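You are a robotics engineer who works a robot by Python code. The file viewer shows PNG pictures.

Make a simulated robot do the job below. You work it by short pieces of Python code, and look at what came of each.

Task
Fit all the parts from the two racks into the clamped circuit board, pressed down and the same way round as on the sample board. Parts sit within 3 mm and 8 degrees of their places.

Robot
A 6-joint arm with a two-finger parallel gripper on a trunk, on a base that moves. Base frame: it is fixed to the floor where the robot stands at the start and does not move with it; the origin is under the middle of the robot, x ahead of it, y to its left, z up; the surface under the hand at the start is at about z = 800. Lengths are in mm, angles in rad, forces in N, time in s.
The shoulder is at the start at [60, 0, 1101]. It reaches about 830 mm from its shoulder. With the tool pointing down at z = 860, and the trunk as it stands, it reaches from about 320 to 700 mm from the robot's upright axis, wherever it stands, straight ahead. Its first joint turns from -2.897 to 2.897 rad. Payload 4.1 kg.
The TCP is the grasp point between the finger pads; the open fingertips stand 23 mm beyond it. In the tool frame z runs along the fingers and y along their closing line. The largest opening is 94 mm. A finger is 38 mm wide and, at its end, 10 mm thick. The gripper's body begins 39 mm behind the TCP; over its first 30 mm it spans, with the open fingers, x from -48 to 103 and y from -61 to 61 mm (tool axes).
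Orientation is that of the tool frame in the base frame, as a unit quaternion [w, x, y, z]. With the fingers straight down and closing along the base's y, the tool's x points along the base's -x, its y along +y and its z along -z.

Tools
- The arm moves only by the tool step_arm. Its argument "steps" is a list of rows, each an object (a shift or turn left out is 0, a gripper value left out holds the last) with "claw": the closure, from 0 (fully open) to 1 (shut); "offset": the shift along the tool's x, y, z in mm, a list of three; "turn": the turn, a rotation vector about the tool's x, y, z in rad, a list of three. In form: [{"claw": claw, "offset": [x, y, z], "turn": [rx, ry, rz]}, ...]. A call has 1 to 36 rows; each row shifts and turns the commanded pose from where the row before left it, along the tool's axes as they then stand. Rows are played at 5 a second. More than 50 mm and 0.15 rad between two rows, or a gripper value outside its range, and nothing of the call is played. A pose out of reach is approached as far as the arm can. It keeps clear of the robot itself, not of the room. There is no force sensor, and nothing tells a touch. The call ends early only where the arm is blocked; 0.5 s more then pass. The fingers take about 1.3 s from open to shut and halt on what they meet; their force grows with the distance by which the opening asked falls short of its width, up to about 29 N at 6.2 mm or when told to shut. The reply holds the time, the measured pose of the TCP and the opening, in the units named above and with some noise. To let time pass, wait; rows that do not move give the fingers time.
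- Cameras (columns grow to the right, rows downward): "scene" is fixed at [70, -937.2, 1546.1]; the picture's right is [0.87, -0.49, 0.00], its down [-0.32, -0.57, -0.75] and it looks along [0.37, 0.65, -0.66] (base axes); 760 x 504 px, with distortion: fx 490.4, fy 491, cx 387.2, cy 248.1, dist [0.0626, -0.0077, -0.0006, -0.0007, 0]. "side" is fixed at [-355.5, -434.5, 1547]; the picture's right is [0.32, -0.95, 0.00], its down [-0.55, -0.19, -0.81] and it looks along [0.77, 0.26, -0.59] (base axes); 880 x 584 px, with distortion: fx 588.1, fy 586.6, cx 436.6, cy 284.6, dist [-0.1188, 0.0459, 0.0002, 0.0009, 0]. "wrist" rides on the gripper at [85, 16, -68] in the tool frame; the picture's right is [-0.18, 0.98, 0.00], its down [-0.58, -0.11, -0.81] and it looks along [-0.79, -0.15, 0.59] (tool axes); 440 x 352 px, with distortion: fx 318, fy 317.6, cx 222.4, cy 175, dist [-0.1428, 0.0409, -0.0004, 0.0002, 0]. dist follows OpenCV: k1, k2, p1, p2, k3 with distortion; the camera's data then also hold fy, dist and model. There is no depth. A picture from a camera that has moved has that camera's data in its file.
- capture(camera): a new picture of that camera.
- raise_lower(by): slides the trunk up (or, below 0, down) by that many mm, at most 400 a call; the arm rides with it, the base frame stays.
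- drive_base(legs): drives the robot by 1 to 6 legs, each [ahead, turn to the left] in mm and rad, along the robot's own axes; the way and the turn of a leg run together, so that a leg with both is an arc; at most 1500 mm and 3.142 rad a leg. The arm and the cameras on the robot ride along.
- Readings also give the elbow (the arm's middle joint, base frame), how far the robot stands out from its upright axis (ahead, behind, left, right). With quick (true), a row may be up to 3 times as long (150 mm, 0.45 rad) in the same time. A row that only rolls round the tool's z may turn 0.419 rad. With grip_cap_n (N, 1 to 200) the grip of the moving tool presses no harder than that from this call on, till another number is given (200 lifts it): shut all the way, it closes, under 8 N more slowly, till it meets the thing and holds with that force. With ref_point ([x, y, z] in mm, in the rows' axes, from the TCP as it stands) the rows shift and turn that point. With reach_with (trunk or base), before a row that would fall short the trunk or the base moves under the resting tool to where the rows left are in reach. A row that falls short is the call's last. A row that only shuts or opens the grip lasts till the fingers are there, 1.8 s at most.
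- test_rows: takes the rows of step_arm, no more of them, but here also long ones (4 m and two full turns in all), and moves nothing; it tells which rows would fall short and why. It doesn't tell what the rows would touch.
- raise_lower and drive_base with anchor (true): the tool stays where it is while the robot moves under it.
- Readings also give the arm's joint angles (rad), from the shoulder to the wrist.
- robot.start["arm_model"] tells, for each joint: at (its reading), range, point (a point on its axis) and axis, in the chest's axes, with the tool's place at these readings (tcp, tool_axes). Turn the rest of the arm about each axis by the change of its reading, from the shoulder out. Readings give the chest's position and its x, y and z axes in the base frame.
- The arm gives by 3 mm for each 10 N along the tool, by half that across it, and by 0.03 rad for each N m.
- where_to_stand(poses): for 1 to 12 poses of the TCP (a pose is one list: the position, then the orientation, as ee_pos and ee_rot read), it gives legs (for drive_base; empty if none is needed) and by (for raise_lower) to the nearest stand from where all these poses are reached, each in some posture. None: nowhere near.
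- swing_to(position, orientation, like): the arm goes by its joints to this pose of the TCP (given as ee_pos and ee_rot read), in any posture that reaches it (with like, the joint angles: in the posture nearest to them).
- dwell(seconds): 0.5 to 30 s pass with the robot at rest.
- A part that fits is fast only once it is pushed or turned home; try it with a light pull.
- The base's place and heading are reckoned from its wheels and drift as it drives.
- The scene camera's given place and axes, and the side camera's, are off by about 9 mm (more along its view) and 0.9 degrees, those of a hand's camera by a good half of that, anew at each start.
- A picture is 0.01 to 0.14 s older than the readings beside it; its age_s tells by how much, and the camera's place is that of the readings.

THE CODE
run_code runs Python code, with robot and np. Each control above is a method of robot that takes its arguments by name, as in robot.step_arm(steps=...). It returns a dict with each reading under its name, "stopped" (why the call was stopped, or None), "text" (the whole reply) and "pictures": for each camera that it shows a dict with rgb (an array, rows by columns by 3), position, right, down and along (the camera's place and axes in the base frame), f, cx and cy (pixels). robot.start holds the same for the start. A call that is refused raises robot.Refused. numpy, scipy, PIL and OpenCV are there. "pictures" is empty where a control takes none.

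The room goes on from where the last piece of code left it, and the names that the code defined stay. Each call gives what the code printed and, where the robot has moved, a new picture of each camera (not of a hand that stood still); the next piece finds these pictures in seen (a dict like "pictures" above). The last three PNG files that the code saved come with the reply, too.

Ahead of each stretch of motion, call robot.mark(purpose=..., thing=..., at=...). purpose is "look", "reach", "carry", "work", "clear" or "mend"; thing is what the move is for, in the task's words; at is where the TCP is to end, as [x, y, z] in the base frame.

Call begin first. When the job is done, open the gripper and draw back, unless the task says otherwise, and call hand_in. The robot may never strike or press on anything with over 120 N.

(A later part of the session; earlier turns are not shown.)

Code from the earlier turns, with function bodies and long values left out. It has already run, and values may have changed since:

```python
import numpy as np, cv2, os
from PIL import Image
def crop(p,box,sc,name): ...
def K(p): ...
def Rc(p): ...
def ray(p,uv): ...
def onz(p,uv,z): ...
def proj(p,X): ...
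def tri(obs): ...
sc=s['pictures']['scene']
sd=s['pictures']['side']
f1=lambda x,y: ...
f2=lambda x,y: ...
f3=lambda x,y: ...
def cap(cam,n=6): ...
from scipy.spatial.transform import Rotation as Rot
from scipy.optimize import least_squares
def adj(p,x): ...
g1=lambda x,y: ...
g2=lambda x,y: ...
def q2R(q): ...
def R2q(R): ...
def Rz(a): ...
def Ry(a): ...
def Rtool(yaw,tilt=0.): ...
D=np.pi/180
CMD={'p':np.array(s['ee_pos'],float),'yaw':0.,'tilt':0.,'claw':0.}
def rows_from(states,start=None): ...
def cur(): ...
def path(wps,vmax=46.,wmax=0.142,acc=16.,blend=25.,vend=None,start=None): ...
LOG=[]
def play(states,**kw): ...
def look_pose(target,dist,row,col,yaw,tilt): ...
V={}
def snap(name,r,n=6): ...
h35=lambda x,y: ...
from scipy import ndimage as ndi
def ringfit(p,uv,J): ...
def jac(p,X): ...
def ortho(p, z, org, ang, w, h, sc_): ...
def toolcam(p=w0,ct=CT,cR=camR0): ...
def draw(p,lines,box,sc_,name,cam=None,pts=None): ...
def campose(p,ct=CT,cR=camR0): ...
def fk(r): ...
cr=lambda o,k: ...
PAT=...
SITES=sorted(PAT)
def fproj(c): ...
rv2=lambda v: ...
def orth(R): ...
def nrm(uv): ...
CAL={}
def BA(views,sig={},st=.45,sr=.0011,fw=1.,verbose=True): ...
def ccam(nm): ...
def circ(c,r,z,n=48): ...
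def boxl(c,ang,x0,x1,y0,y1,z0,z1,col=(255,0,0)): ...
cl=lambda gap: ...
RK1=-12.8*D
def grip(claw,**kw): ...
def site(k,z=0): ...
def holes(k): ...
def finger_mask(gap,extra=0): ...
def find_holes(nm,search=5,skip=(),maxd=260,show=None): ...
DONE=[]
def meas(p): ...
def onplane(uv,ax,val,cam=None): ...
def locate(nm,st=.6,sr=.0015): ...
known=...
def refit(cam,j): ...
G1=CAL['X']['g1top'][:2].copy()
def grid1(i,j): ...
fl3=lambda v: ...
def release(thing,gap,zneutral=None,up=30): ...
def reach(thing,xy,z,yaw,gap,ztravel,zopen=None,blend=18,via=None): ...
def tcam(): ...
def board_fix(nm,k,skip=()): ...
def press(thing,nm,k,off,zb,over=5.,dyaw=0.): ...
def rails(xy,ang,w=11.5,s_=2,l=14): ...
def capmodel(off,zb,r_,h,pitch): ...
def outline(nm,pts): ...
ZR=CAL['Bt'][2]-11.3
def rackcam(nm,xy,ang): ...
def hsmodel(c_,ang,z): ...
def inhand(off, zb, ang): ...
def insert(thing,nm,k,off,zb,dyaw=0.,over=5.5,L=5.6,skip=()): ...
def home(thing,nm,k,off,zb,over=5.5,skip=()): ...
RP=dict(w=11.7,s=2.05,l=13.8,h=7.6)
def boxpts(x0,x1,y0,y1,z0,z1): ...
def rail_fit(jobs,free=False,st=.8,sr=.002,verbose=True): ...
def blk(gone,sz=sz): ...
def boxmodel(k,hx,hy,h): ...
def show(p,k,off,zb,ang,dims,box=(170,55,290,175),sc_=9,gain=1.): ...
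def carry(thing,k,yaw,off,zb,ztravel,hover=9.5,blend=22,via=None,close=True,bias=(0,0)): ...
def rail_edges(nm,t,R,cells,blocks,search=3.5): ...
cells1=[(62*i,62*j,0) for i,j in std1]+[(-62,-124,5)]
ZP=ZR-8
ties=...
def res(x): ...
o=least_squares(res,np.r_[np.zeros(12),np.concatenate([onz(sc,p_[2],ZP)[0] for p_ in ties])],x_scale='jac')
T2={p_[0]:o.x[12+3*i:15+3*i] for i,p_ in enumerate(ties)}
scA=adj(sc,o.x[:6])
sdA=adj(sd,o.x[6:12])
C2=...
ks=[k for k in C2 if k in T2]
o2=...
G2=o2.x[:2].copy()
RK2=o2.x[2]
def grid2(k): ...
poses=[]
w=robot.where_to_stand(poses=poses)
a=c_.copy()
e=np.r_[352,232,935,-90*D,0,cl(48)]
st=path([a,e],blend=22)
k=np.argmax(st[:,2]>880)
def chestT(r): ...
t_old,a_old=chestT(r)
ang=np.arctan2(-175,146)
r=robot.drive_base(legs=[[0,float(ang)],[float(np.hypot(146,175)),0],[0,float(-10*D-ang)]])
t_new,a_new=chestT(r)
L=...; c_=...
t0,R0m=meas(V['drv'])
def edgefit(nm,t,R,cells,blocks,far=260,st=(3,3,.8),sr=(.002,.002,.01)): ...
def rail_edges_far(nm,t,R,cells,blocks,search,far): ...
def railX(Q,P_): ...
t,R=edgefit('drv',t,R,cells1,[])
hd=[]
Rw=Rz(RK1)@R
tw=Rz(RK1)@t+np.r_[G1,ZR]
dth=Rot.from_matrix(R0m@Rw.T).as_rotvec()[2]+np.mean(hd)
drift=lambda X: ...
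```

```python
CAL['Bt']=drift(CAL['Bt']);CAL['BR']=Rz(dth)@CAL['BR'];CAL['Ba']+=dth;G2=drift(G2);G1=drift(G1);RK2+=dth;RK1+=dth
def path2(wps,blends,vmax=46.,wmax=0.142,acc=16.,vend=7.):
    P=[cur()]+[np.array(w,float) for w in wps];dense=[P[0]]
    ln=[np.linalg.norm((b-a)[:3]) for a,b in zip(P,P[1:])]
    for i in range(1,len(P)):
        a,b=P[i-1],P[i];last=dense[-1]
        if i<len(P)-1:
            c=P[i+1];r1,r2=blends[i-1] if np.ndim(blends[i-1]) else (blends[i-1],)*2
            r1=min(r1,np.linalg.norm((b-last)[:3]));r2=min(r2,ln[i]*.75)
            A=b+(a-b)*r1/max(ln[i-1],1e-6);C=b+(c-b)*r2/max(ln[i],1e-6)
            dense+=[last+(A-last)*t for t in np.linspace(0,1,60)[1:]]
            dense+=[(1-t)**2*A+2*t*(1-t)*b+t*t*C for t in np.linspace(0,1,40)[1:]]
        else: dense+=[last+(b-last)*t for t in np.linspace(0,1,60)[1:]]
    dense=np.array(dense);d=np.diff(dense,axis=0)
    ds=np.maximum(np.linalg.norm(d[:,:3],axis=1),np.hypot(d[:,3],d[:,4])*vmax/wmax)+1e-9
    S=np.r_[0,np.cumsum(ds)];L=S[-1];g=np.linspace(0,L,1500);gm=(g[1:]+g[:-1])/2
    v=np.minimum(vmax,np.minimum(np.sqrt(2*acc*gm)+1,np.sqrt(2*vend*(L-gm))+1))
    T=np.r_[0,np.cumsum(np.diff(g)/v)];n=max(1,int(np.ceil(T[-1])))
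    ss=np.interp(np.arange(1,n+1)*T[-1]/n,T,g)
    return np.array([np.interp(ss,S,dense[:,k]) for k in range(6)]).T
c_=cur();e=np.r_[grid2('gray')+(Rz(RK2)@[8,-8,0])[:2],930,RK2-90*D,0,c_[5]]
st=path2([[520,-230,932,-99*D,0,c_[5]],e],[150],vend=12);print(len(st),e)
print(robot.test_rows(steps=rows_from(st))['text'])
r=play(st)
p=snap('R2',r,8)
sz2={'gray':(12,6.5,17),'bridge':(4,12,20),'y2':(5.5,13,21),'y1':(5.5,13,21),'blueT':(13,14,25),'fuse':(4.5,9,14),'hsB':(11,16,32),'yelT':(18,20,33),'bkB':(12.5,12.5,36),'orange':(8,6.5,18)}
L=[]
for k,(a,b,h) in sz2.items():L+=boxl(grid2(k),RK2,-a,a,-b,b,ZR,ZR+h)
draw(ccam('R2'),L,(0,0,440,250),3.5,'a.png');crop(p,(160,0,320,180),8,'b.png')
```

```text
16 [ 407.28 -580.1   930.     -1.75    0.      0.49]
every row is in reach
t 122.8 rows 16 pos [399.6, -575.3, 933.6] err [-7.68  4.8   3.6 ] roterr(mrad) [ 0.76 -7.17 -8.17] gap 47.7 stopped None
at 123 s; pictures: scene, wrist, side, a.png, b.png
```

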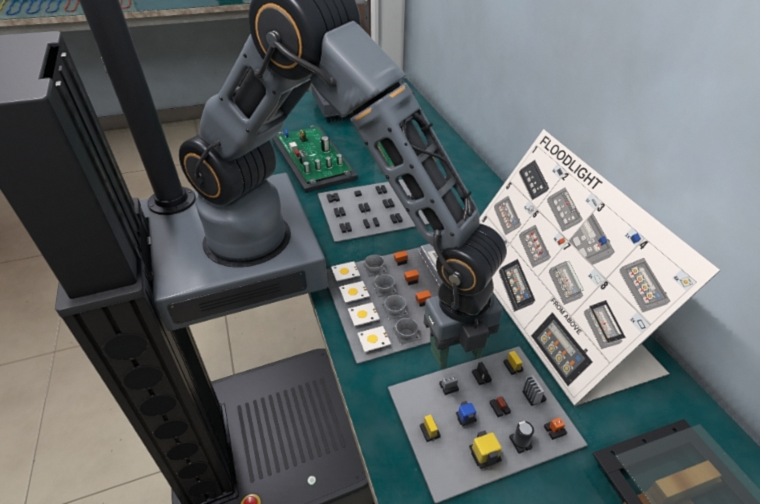

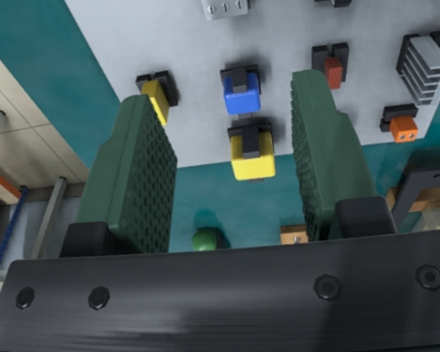

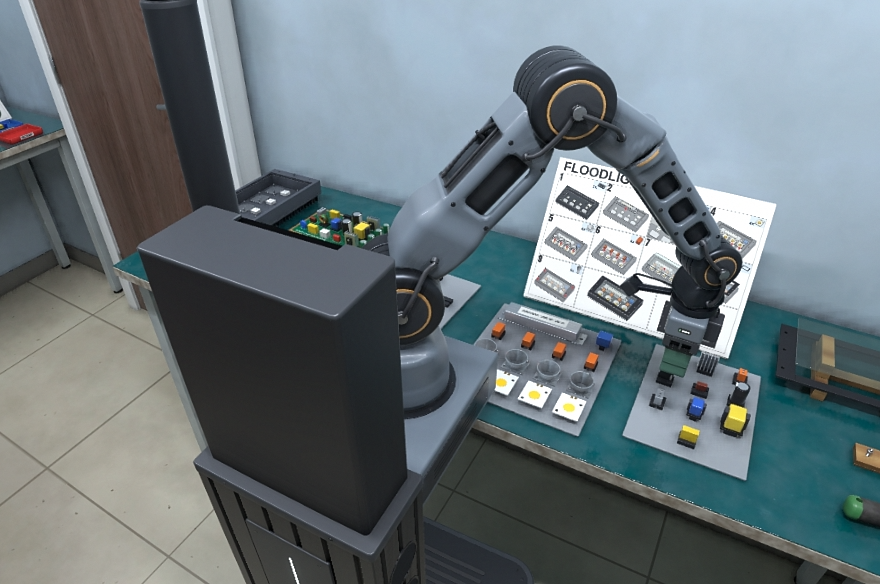

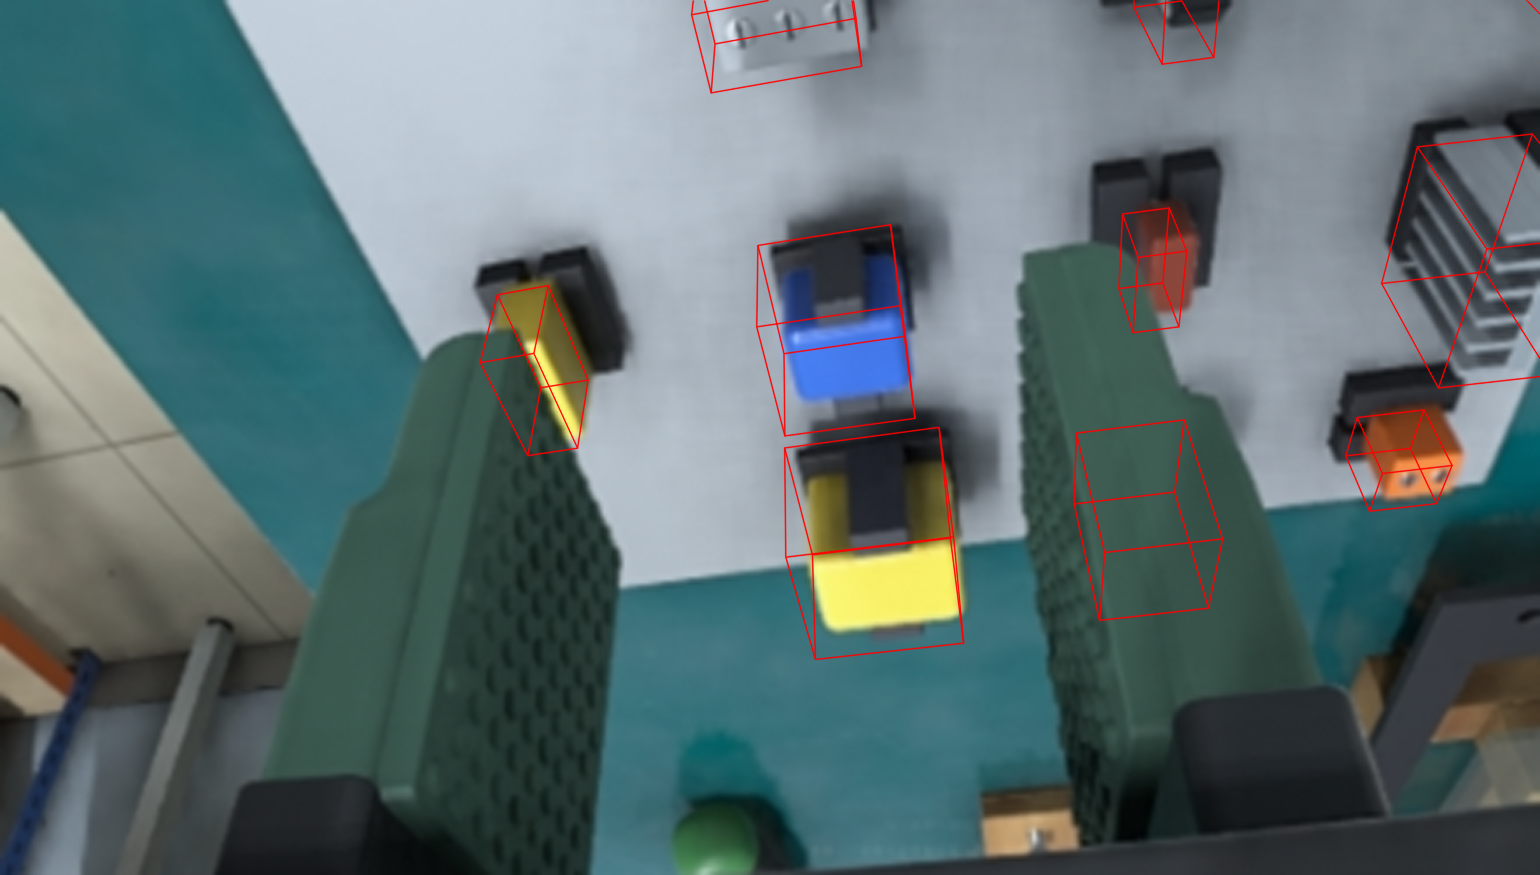

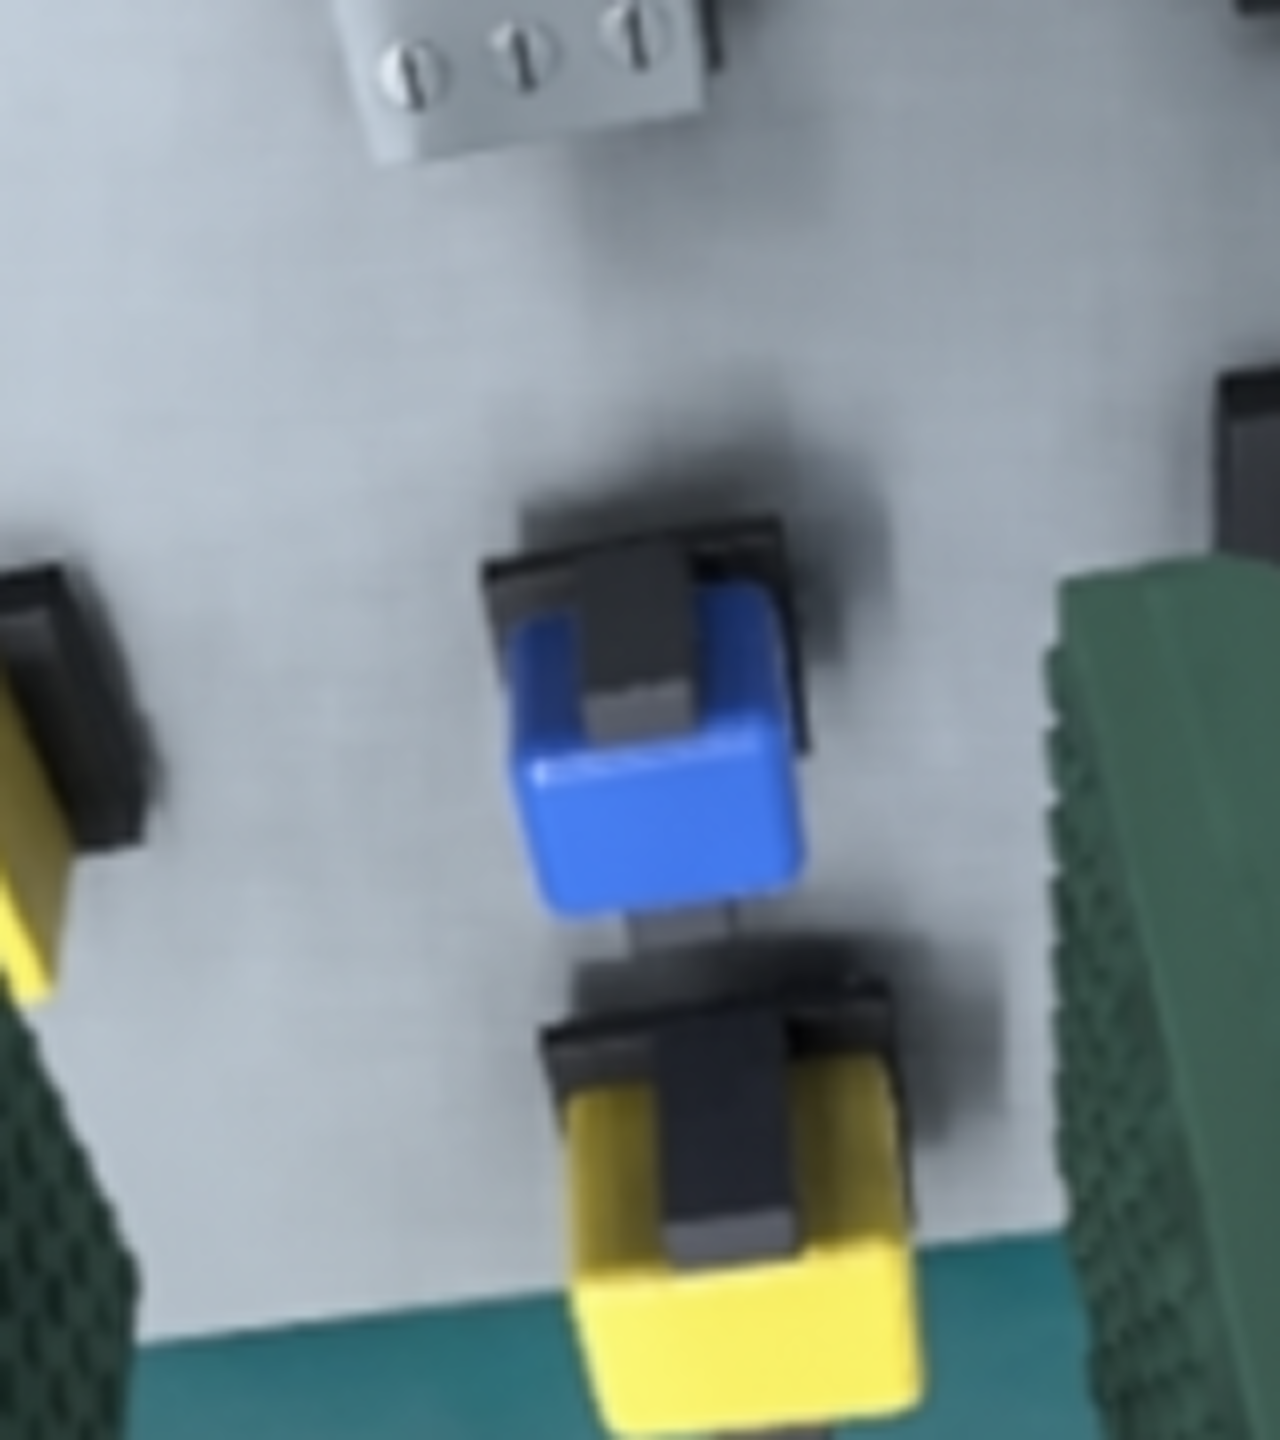

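```python
def T4(p,R): T=np.eye(4);T[:3,:3]=R;T[:3,3]=p;return T
cT=lambda c:T4(c[:3],Rtool(c[3],c[4]))
SY={'C0':cT(V['drv']['cmd']),'acc':np.linalg.inv(cT(V['drv']['cmd']))@cT(cur()),'obs':[]}
SY['obs']=[(np.eye(4),)+meas(V['drv']),(SY['acc'].copy(),)+meas(V['R2'])]
def resync():
    def f(x):
        C0=T4(SY['C0'][:3,3]+x[:3],rv2(x[3:])@SY['C0'][:3,:3]);r=[]
        for A,t,R in SY['obs']:
            C=C0@A;r+=[(t-C[:3,3])/.8,Rot.from_matrix(R@C[:3,:3].T).as_rotvec()/.003]
        return np.concatenate(r)
    o=least_squares(f,np.zeros(6),x_scale=[1,1,1,.002,.002,.002]);x=o.x
    SY['C0']=T4(SY['C0'][:3,3]+x[:3],rv2(x[3:])@SY['C0'][:3,:3]);C=SY['C0']@SY['acc']
    print('resync',x[:3],x[3:]*1000,'shift now',C[:3,3]-CMD['p'],'rms',np.sqrt(np.mean(o.fun**2)));CMD['p']=C[:3,3].copy()
def rows_from(states,start=None):
    C=SY['C0']@SY['acc'];p=C[:3,3];R=C[:3,:3];rows=[]
    for st in states:
        R2=Rtool(st[3],st[4])
        rows.append({'claw':float(np.clip(st[5],0,1)),'offset':[float(v) for v in R.T@(st[:3]-p)],'turn':[float(v) for v in Rot.from_matrix(R.T@R2).as_rotvec()]})
        p=np.array(st[:3]);R=R2
    return rows
def play(states,**kw):
    states=np.array(states);n=int(np.ceil(len(states)/36))
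    for ch in np.array_split(states,n):
        r=robot.step_arm(steps=rows_from(ch),**kw)
        CMD.update(p=ch[-1,:3].copy(),yaw=ch[-1,3],tilt=ch[-1,4],claw=ch[-1,5]);SY['acc']=np.linalg.inv(SY['C0'])@cT(cur())
        e=np.array(r['ee_pos'])-CMD['p']; er=Rot.from_matrix(q2R(r['ee_rot'])@Rtool(CMD['yaw'],CMD['tilt']).T).as_rotvec()
        LOG.append((cur(),{k:v for k,v in r.items() if k!='pictures'}))
        print('t',r['t'],'rows',len(ch),'pos',r['ee_pos'],'err',e,'roterr(mrad)',er*1000,'gap',r['finger_gap'],'stopped',r['stopped'],'chest z',r['chest position'][2])
        if r['stopped']: print(r['text']); raise RuntimeError('stopped')
    return r
def note_free(nm): SY['obs'].append((SY['acc'].copy(),)+meas(V[nm]))
resync()
def cells2f(): return [(62*C2[k][0],62*C2[k][1],0,1 if k in('gray','orange') else 0) for k in('gray','bridge','y2','y1','fuse','bkB','orange')]
def blk2(gone): return [boxpts(62*C2[k][0]-a,62*C2[k][0]+a,62*C2[k][1]-b,62*C2[k][1]+b,-8 if k in('yelT','blueT','hsB') else 0,0 if k in gone else h) for k,(a,b,h) in sz2.items() if k not in gone or k in('yelT','blueT','hsB')]
gone2=[]
t0,R0m=meas(V['R2']);t=Rz(RK2).T@(t0+[-2.2,-2,0]-np.r_[G2,ZR]);R=Rz(RK2).T@R0m
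t,R=edgefit('R2',t,R,cells2f(),blk2(gone2),far=300)
da=Rot.from_matrix(R0m@(Rz(RK2)@R).T).as_rotvec()[2];RK2+=da*.7;G2new=(t0-Rz(RK2)@t)[:2];print(G2new-G2,da,t0[2]-t[2]-ZR);G2=G2new
CAL['pose']['R2']=(Rz(RK2)@t+np.r_[G2,ZR],Rz(RK2)@R)
def rails2(c_):
    xy=G2+(Rz(RK2)@[c_[0],c_[1],0])[:2];return rails(xy,RK2+c_[3]*np.pi/2,w=RP['w'],s_=RP['s'],l=RP['l'])
L=sum([rails2(c_) for c_ in cells2f()],[])
L+=boxl(grid2('yelT'),RK2,-17.5,17.5,-19.5,19.5,ZR,ZR+3)+boxl(grid2('yelT'),RK2,-16,16,-13,13,ZR+3,ZR+33)+boxl(grid2('blueT'),RK2,-12.5,12.5,-13.5,13.5,ZR,ZR+3)+boxl(grid2('blueT'),RK2,-11,11,-9,9,ZR+3,ZR+25)
draw(ccam('R2'),L,(120,0,440,190),5,'a.png')
```

```text
resync [-2.29  3.04  2.04] [-2.34 -3.41 -7.78] shift now [-6.82  3.99  2.99] rms 0.5388457244756932
R2 n 52 d [-1.5   0.84  3.41] [10.43  0.84 -2.8 ] sd [0.41 0.73 0.51 5.94 2.26 1.82] rms 0.35331754014029493
[3.51 0.91] 0.0027962385557152303 -3.4074445136252507
at 123 s; pictures: a.png
```

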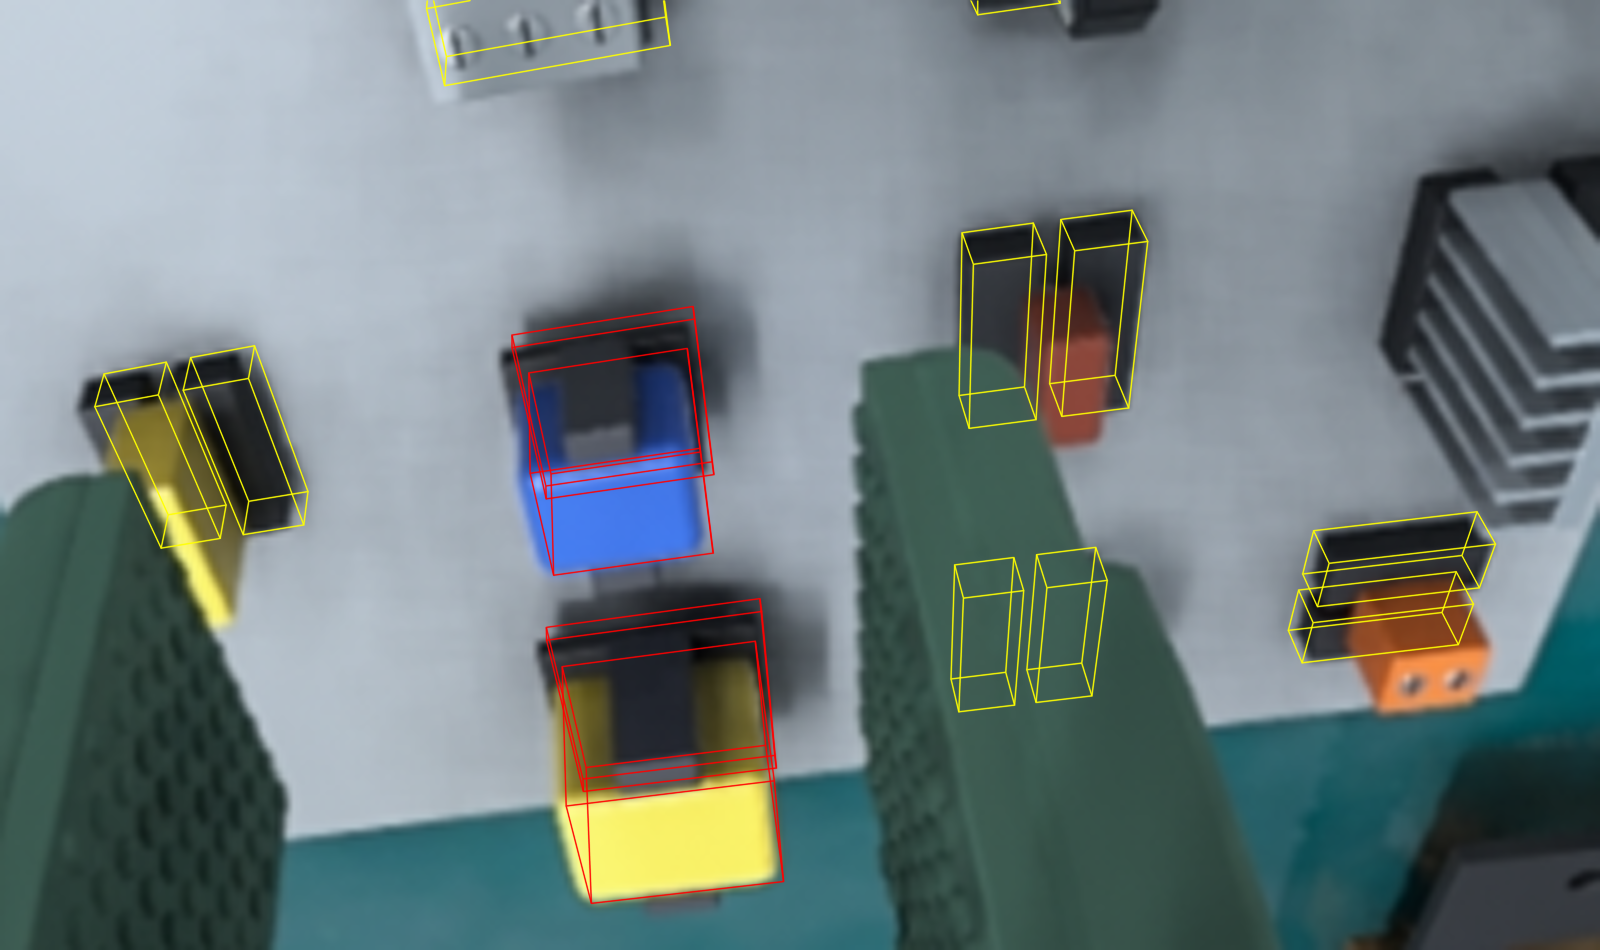

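```python
k5=cr((120,0),5);w_,l_,h_=RP['w'],RP['l'],RP['h']
cp=[('y1',(-w_,l_,-h_),(85,380)),('y1',(w_,l_,-h_),(240,351)),('y1',(w_,-l_,0),(292,528)),('fuse',(-w_,l_,-h_),(962,231)),('fuse',(w_,l_,-h_),(1134,211)),('fuse',(w_,-l_,0),(1128,408)),('orange',(-l_,w_,-h_),(1315,531)),('orange',(l_,w_,-h_),(1477,513)),('orange',(-l_,-w_,0),(1302,662))]
tt=Rz(RK2).T@(t0-np.r_[G2,ZR]);RR=Rz(RK2).T@R0m
for freep in(0,1):
    def f(x):
        X=np.array([np.array(q)+[(62+x[6])*C2[k][0],(62+x[6])*C2[k][1],0] for k,q,_ in cp])
        u=fproj(((X-tt-x[:3])@(rv2(x[3:6])@RR)-CAL['ct'])@CAL['cR'].T)
        return np.r_[((u-[k5(*c[2]) for c in cp])/.4).ravel(),x[:3]/[5,5,2],x[3:6]/[.003,.003,.01],x[6]/(2 if freep else .001)]
    o=least_squares(f,np.zeros(7),x_scale='jac');print(o.x[:3],o.x[3:6]*1000,o.x[6],o.cost,(o.fun[:18]*.4).reshape(-1,2).T)
    if not freep:x=o.x
t,R=edgefit('R2',tt+x[:3],rv2(x[3:6])@RR,cells2f(),blk2(gone2),far=300,st=(1,1,1))
da=Rot.from_matrix(R0m@(Rz(RK2)@R).T).as_rotvec()[2];RK2+=da*.7;G2new=(t0-Rz(RK2)@t)[:2];print(G2new-G2,da,t0[2]-t[2]-ZR);G2=G2new
CAL['pose']['R2']=(Rz(RK2)@t+np.r_[G2,ZR],Rz(RK2)@R)
L=sum([rails2(c_) for c_ in cells2f()],[])
L+=boxl(grid2('yelT'),RK2,-17.5,17.5,-19.5,19.5,ZR,ZR+3)+boxl(grid2('yelT'),RK2,-16,16,-13,13,ZR+3,ZR+33)+boxl(grid2('blueT'),RK2,-12.5,12.5,-13.5,13.5,ZR,ZR+3)+boxl(grid2('blueT'),RK2,-11,11,-9,9,ZR+3,ZR+25)
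draw(ccam('R2'),L,(120,0,440,190),5,'a.png')
```

```text
[ 0.3  -0.72 -0.63] [-1.54 -3.61  0.34] 3.328217490676621e-06 4.84028743078254 [[ 0.39 -0.01 -0.12 -0.4  -0.19  0.05 -0.1   0.52 -0.05]
 [-0.31 -0.32  0.24  0.39 -0.25  0.17  0.09 -0.21  0.22]]
[ 0.3  -0.38  0.33] [-1.58 -3.86  0.64] 0.3327490596516481 4.288709876541805 [[ 0.46 -0.09 -0.25 -0.26 -0.24 -0.   -0.    0.44  0.05]
 [-0.28 -0.26  0.13  0.44 -0.17  0.05  0.13 -0.14  0.13]]
R2 n 53 d [-0.7   0.22  4.2 ] [15.68  2.16 -0.29] sd [0.53 0.66 0.46 5.27 2.96 1.96] rms 0.3344858072354693
[0.48 0.42] -2.1813576428303103e-05 -3.5786697745667198
at 123 s; pictures: a.png
```

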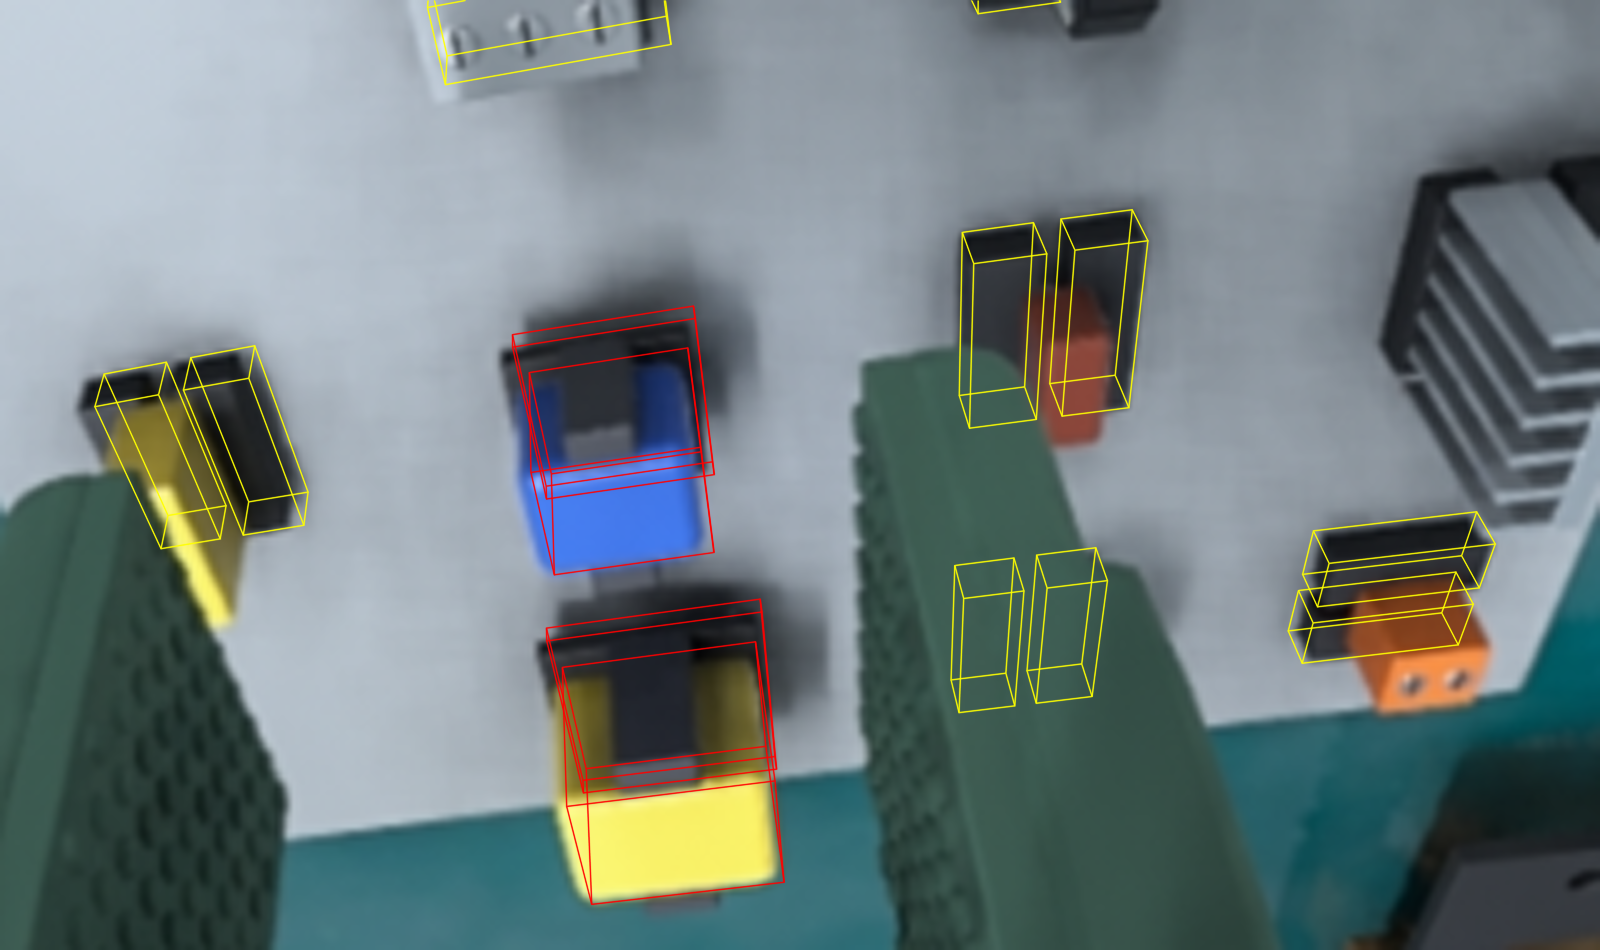

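```python
def rob(r,c=.7): return np.sign(r)*np.sqrt(2*c*c*(np.sqrt(1+(r/c)**2)-1))
def edgefit(nm,t,R,cells,blocks,far=200,st=(1.5,1.5,.7),sr=(.002,.002,.004),sch=(4,2.5,1.8),w=.7):
    x=np.zeros(6)
    for s_ in sch:
        e=[np.array(a) for a in zip(*rail_edges_far(nm,t+x[:3],rv2(x[3:])@R,cells,blocks,s_,far))]
        def f(d):
            u=fproj(((railX(e[0],RP)-t-d[:3])@(rv2(d[3:])@R)-CAL['ct'])@CAL['cR'].T)
            return np.r_[rob((((e[1]-u)*e[2]).sum(1)-RP['g'])*e[3]/.45)*w,d[:3]/st,d[3:]/sr]
        o=least_squares(f,x,x_scale=[1,1,1,.003,.003,.003]);x=o.x
    print(nm,'n',len(e[0]),'d',x[:3],x[3:]*1000,'sd',np.sqrt(np.diag(np.linalg.inv(o.jac.T@o.jac)))*[1,1,1,1e3,1e3,1e3],'rms',np.sqrt(np.mean(o.fun[:-6]**2))*.45/w)
    CAL['edges']=e[1]
    return t+x[:3],rv2(x[3:])@R
t,R=tt+x[:3],rv2(x[3:6])@RR
G2=(t0-Rz(RK2)@t)[:2];print(G2,RK2/D,t0[2]-t[2]-ZR)
CAL['pose']['R2']=(Rz(RK2)@t+np.r_[G2,ZR],Rz(RK2)@R)
L=sum([rails2(c_) for c_ in cells2f()],[])
def trafo(c_,ang,z,k):
    bx,by,cx_,cy_,h={'yelT':(17.5,18,16,13,33),'blueT':(12.5,12.5,11,9,25)}[k]
    R=Rz(ang);f=lambda q:np.array(q,float)@R.T+[c_[0],c_[1],0]
    return boxl(c_,ang,-bx,bx,-by,by,z,z+3)+boxl(c_,ang,-cx_,cx_,-cy_,cy_,z+3,z+h,(0,255,255))+[(f([[x_,y_,z],[x_,y_,z-5.6]]),(255,255,0)) for x_,y_ in PAT[k]]
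L+=trafo(grid2('yelT'),RK2,ZR,'yelT')+trafo(grid2('blueT'),RK2,ZR,'blueT')
draw(ccam('R2'),L,(120,0,440,190),5,'a.png')
```

```text
[ 404.21 -569.11] -10.381986668124439 0.626225793841968
at 123 s; pictures: a.png
```

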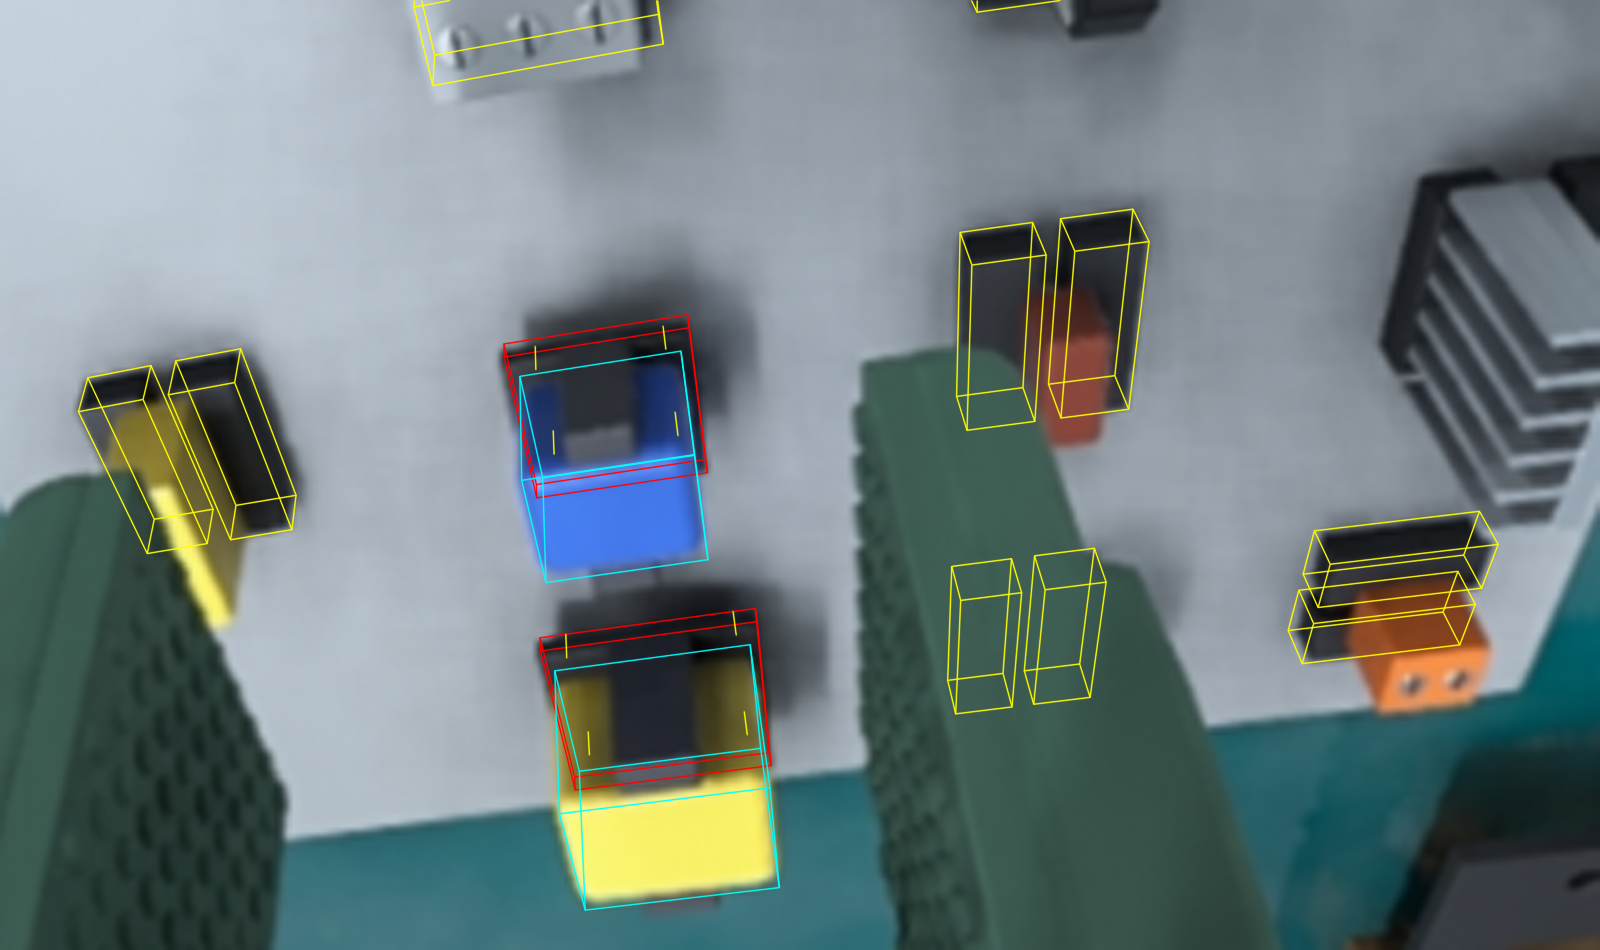

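```python
xy=grid2('yelT');c_=cur();yw=RK2-90*D
robot.mark(purpose='reach',thing='yellow transformer',at=fl3(np.r_[xy,847.5]))
r=play(path2([np.r_[xy,888,yw,0,c_[5]],np.r_[xy,847.5,yw,0,c_[5]]],[(40,12)],vend=6))
p=snap('yTa',r,6);note_free('yTa')
def rack_fix(nm,k,**kw):
    t0,R0m=meas(V[nm]);t,R=edgefit(nm,Rz(RK2).T@(t0-np.r_[G2,ZR]),Rz(RK2).T@R0m,cells2f(),blk2(gone2),**kw)
    CAL['pose'][nm]=(Rz(RK2)@t+np.r_[G2,ZR],Rz(RK2)@R);ct=R.T@(np.array([62*C2[k][0],62*C2[k][1],0])-t);ax=R.T@[0,1,0]
    print('cell in tool',ct,'rack y axis in tool %.2f deg'%(np.arctan(ax[1]/ax[0])/D),'tilt',1000*(R.T@[0,0,1])[:2],'vs cmd',CAL['pose'][nm][0]-V[nm]['cmd'][:3])
    im=draw(ccam(nm),sum([rails2(c_) for c_ in cells2f() if np.hypot(c_[0]-t[0],c_[1]-t[1])<100],[]),(0,0,440,250),3,None)
    for u in CAL['edges']:cv2.circle(im,tuple(int(v) for v in (u+.5)*3),2,(255,0,0),-1)
    Image.fromarray(im).save('c.png');return ct
ct=rack_fix('yTa','yelT')
def showL(p,L,off,zb,ang,box=(160,45,300,195),sc_=8,gain=1.):
    q=dict(p);q['rgb']=np.clip(p['f32']*gain,0,255).astype(np.uint8)
    draw(q,inhand(off,zb,ang)(L),box,sc_,'a.png',cam=tcam())
showL(p,trafo((0,0),0,0,'yelT'),ct[:2],ct[2],90*D,gain=1.5)
```

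```text
t 124.8 rows 8 pos [381.5, -692.4, 846.1] err [-0.37 -1.32 -1.4 ] roterr(mrad) [ 4.61  3.84 -2.94] gap 47.7 stopped None chest z 1100.0
yTa n 37 d [ 0.2  -0.26  0.11] [-0.03 -0.11 -0.31] sd [0.27 0.41 0.54 2.   1.97 3.68] rms 0.07941324193178805
cell in tool [ 1.22 -0.67 33.6 ] rack y axis in tool -0.12 deg tilt [ 3.76 -3.79] vs cmd [ 0.54 -1.47 -0.85]
at 125 s; pictures: scene, wrist, side, c.png, a.png
```

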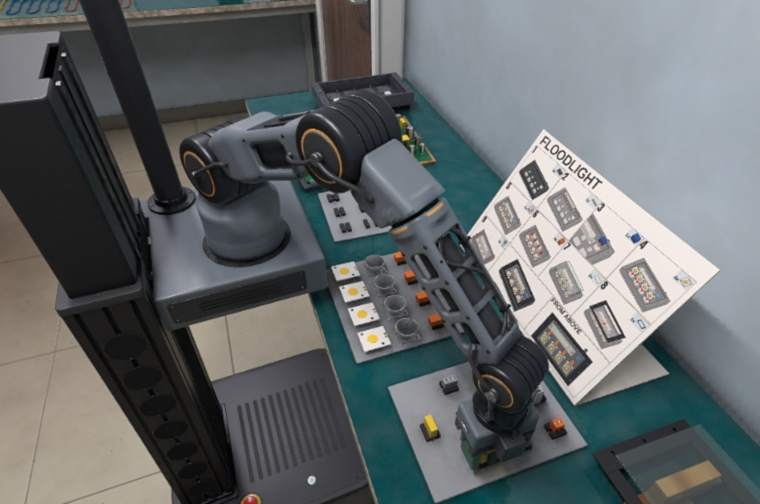

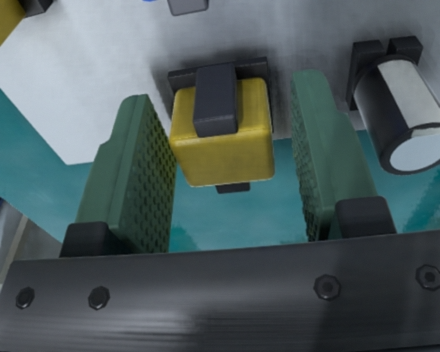

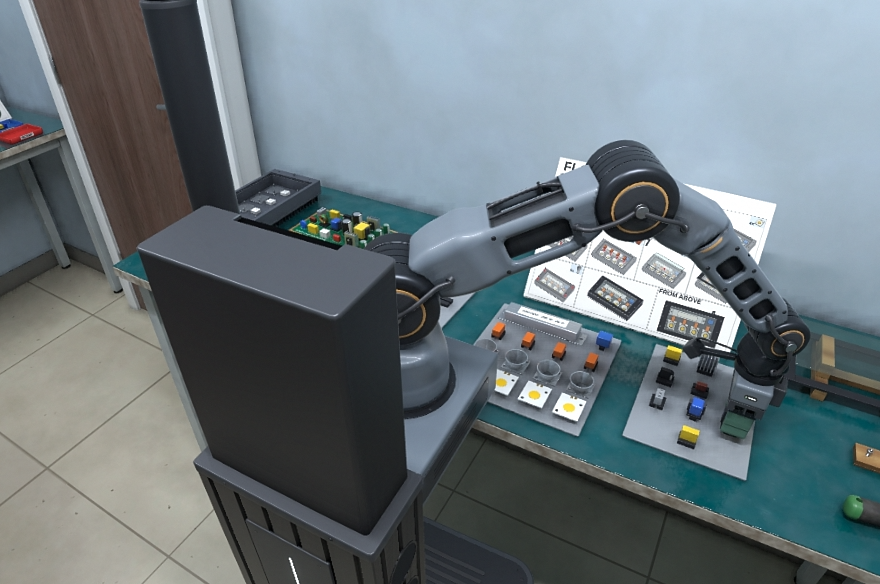

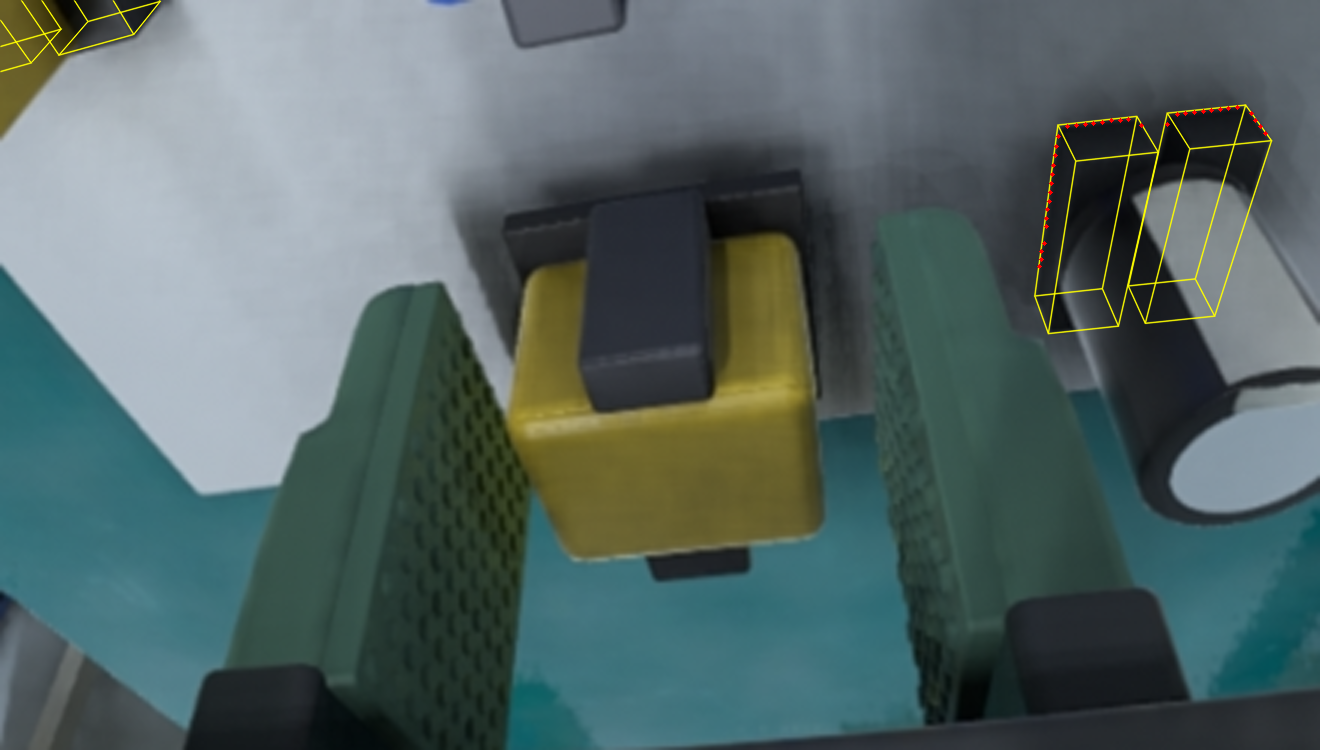

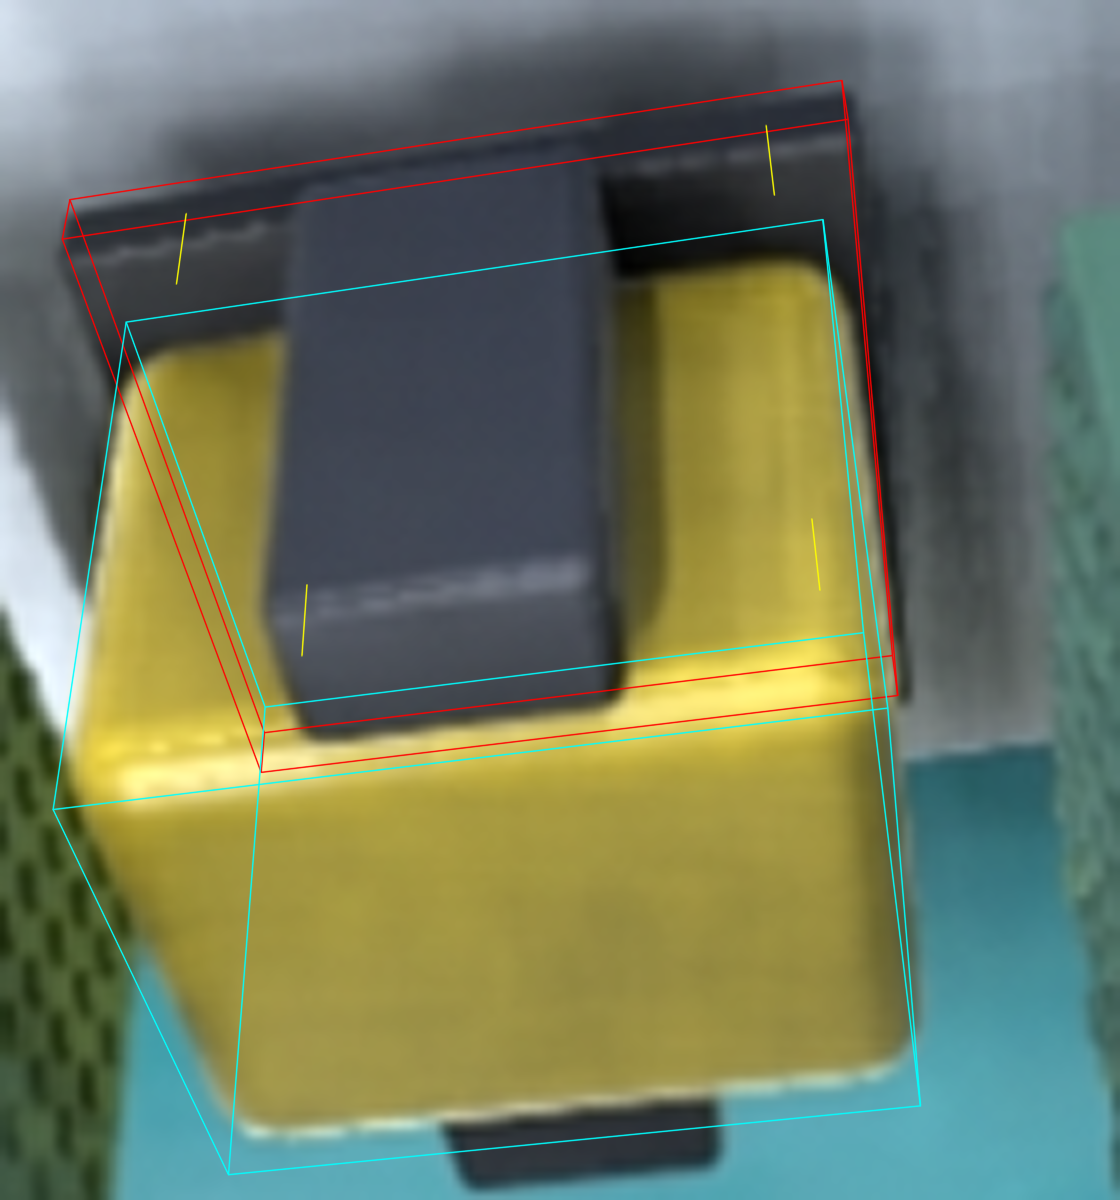

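```python
ka=cr((160,45),8)
for hb in(3,3.5,4):
    print(hb,onplane([ka(70,214),ka(851,92)],2,33.6).ravel(),onplane([ka(100,258),ka(830,137),ka(909,703)],2,33.6-hb).ravel())
for hc in(26,28,30):print('core',hc,onplane([ka(290,607),ka(580,571),ka(470,1190),ka(718,1166)],2,33.6-hc).ravel())
k3=cr((0,0),3);c=rackcam('yTa',grid2('y1'),RK2)
im=draw(ccam('yTa'),rails2(cells2f()[3]),(0,0,70,45),16,'b.png')
print(onplane([k3(202,495)],2,-8,rackcam('yTa',G2,RK2)),onplane([h35(622,588)],2,-8,rackcam('R2',G2,RK2)))
```

```text
3 [ 18.43 -18.39  33.6   18.54  17.19  33.6 ] [ 17.87 -16.8   30.6   18.43  16.01  30.6  -17.51  17.42  30.6 ]
3.5 [ 18.43 -18.39  33.6   18.54  17.19  33.6 ] [ 18.22 -16.64  30.1   18.77  15.99  30.1  -16.98  17.39  30.1 ]
4 [ 18.43 -18.39  33.6   18.54  17.19  33.6 ] [ 18.56 -16.48  29.6   19.11  15.98  29.6  -16.45  17.37  29.6 ]
core 26 [ 16.49  -7.05   7.6   16.37   4.35   7.6  -25.66  -7.89   7.6  -25.67   5.05   7.6 ]
core 28 [ 18.34  -6.48   5.6   18.23   4.6    5.6  -22.63  -7.3    5.6  -22.64   5.28   5.6 ]
core 30 [ 20.2   -5.92   3.6   20.09   4.85   3.6  -19.6   -6.71   3.6  -19.62   5.51   3.6 ]
[[ -95.49 -159.35   -8.  ]] [[ -77.17 -159.7    -8.  ]]
at 125 s; pictures: b.png
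```

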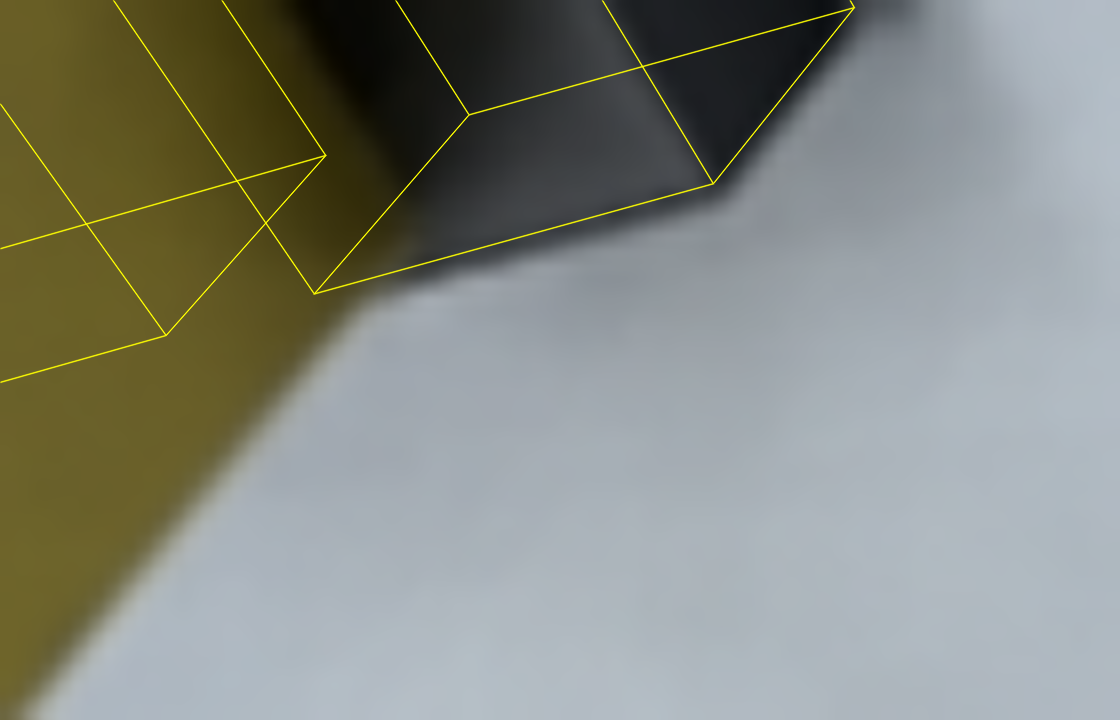

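```python
def edgefit(nm,t,R,cells,blocks,far=200,st=(1.5,1.5,.7),sr=(.002,.002,.004),sch=(4,2.5,1.8),w=.7,pts=None):
    x=np.zeros(6)
    for s_ in sch:
        e=[np.array(a) for a in zip(*rail_edges_far(nm,t+x[:3],rv2(x[3:])@R,cells,blocks,s_,far))]
        def f(d):
            pr=lambda X:fproj(((X-t-d[:3])@(rv2(d[3:])@R)-CAL['ct'])@CAL['cR'].T)
            ex=((pr(np.array([q[0] for q in pts],float))-[q[1] for q in pts])/.3).ravel() if pts else []
            return np.r_[rob((((e[1]-pr(railX(e[0],RP)))*e[2]).sum(1)-RP['g'])*e[3]/.45)*w,ex,d[:3]/st,d[3:]/sr]
        o=least_squares(f,x,x_scale=[1,1,1,.003,.003,.003]);x=o.x
    print(nm,'n',len(e[0]),'d',x[:3],x[3:]*1000,'sd',np.sqrt(np.diag(np.linalg.inv(o.jac.T@o.jac)))*[1,1,1,1e3,1e3,1e3],'rms',np.sqrt(np.mean(o.fun[:-6]**2))*.45/w,o.fun[len(e[0]):-6]*.3)
    CAL['edges']=e[1]
    return t+x[:3],rv2(x[3:])@R
k16=cr((0,0),16)
ct=rack_fix('yTa','yelT',pts=[((-62+w_,-62-l_,0),k16(728,203)),((-62+w_,-62-l_,-h_),k16(862,32))])
os.remove('c.png')
for hb in(3.5,4):
    print(hb,onplane([ka(70,214),ka(851,92)],2,ct[2]).ravel(),onplane([ka(100,258),ka(830,137),ka(909,703)],2,ct[2]-hb).ravel())
```

```text
yTa n 38 d [0.07 0.07 0.29] [-0.15 -0.44 -3.44] sd [0.13 0.1  0.13 1.97 1.93 1.23] rms 0.07938359571271061 [-0.04 -0.04  0.02 -0.01]
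cell in tool [ 0.89 -0.56 33.78] rack y axis in tool -0.30 deg tilt [ 3.64 -3.47] vs cmd [ 0.48 -1.12 -0.67]
3.5 [ 18.31 -18.45  33.78  18.42  17.2   33.78] [ 18.1  -16.7   30.28  18.65  16.    30.28 -17.17  17.4   30.28]
4 [ 18.31 -18.45  33.78  18.42  17.2   33.78] [ 18.44 -16.54  29.78  18.99  15.98  29.78 -16.64  17.38  29.78]
at 125 s; pictures: none, as the robot has not moved
```

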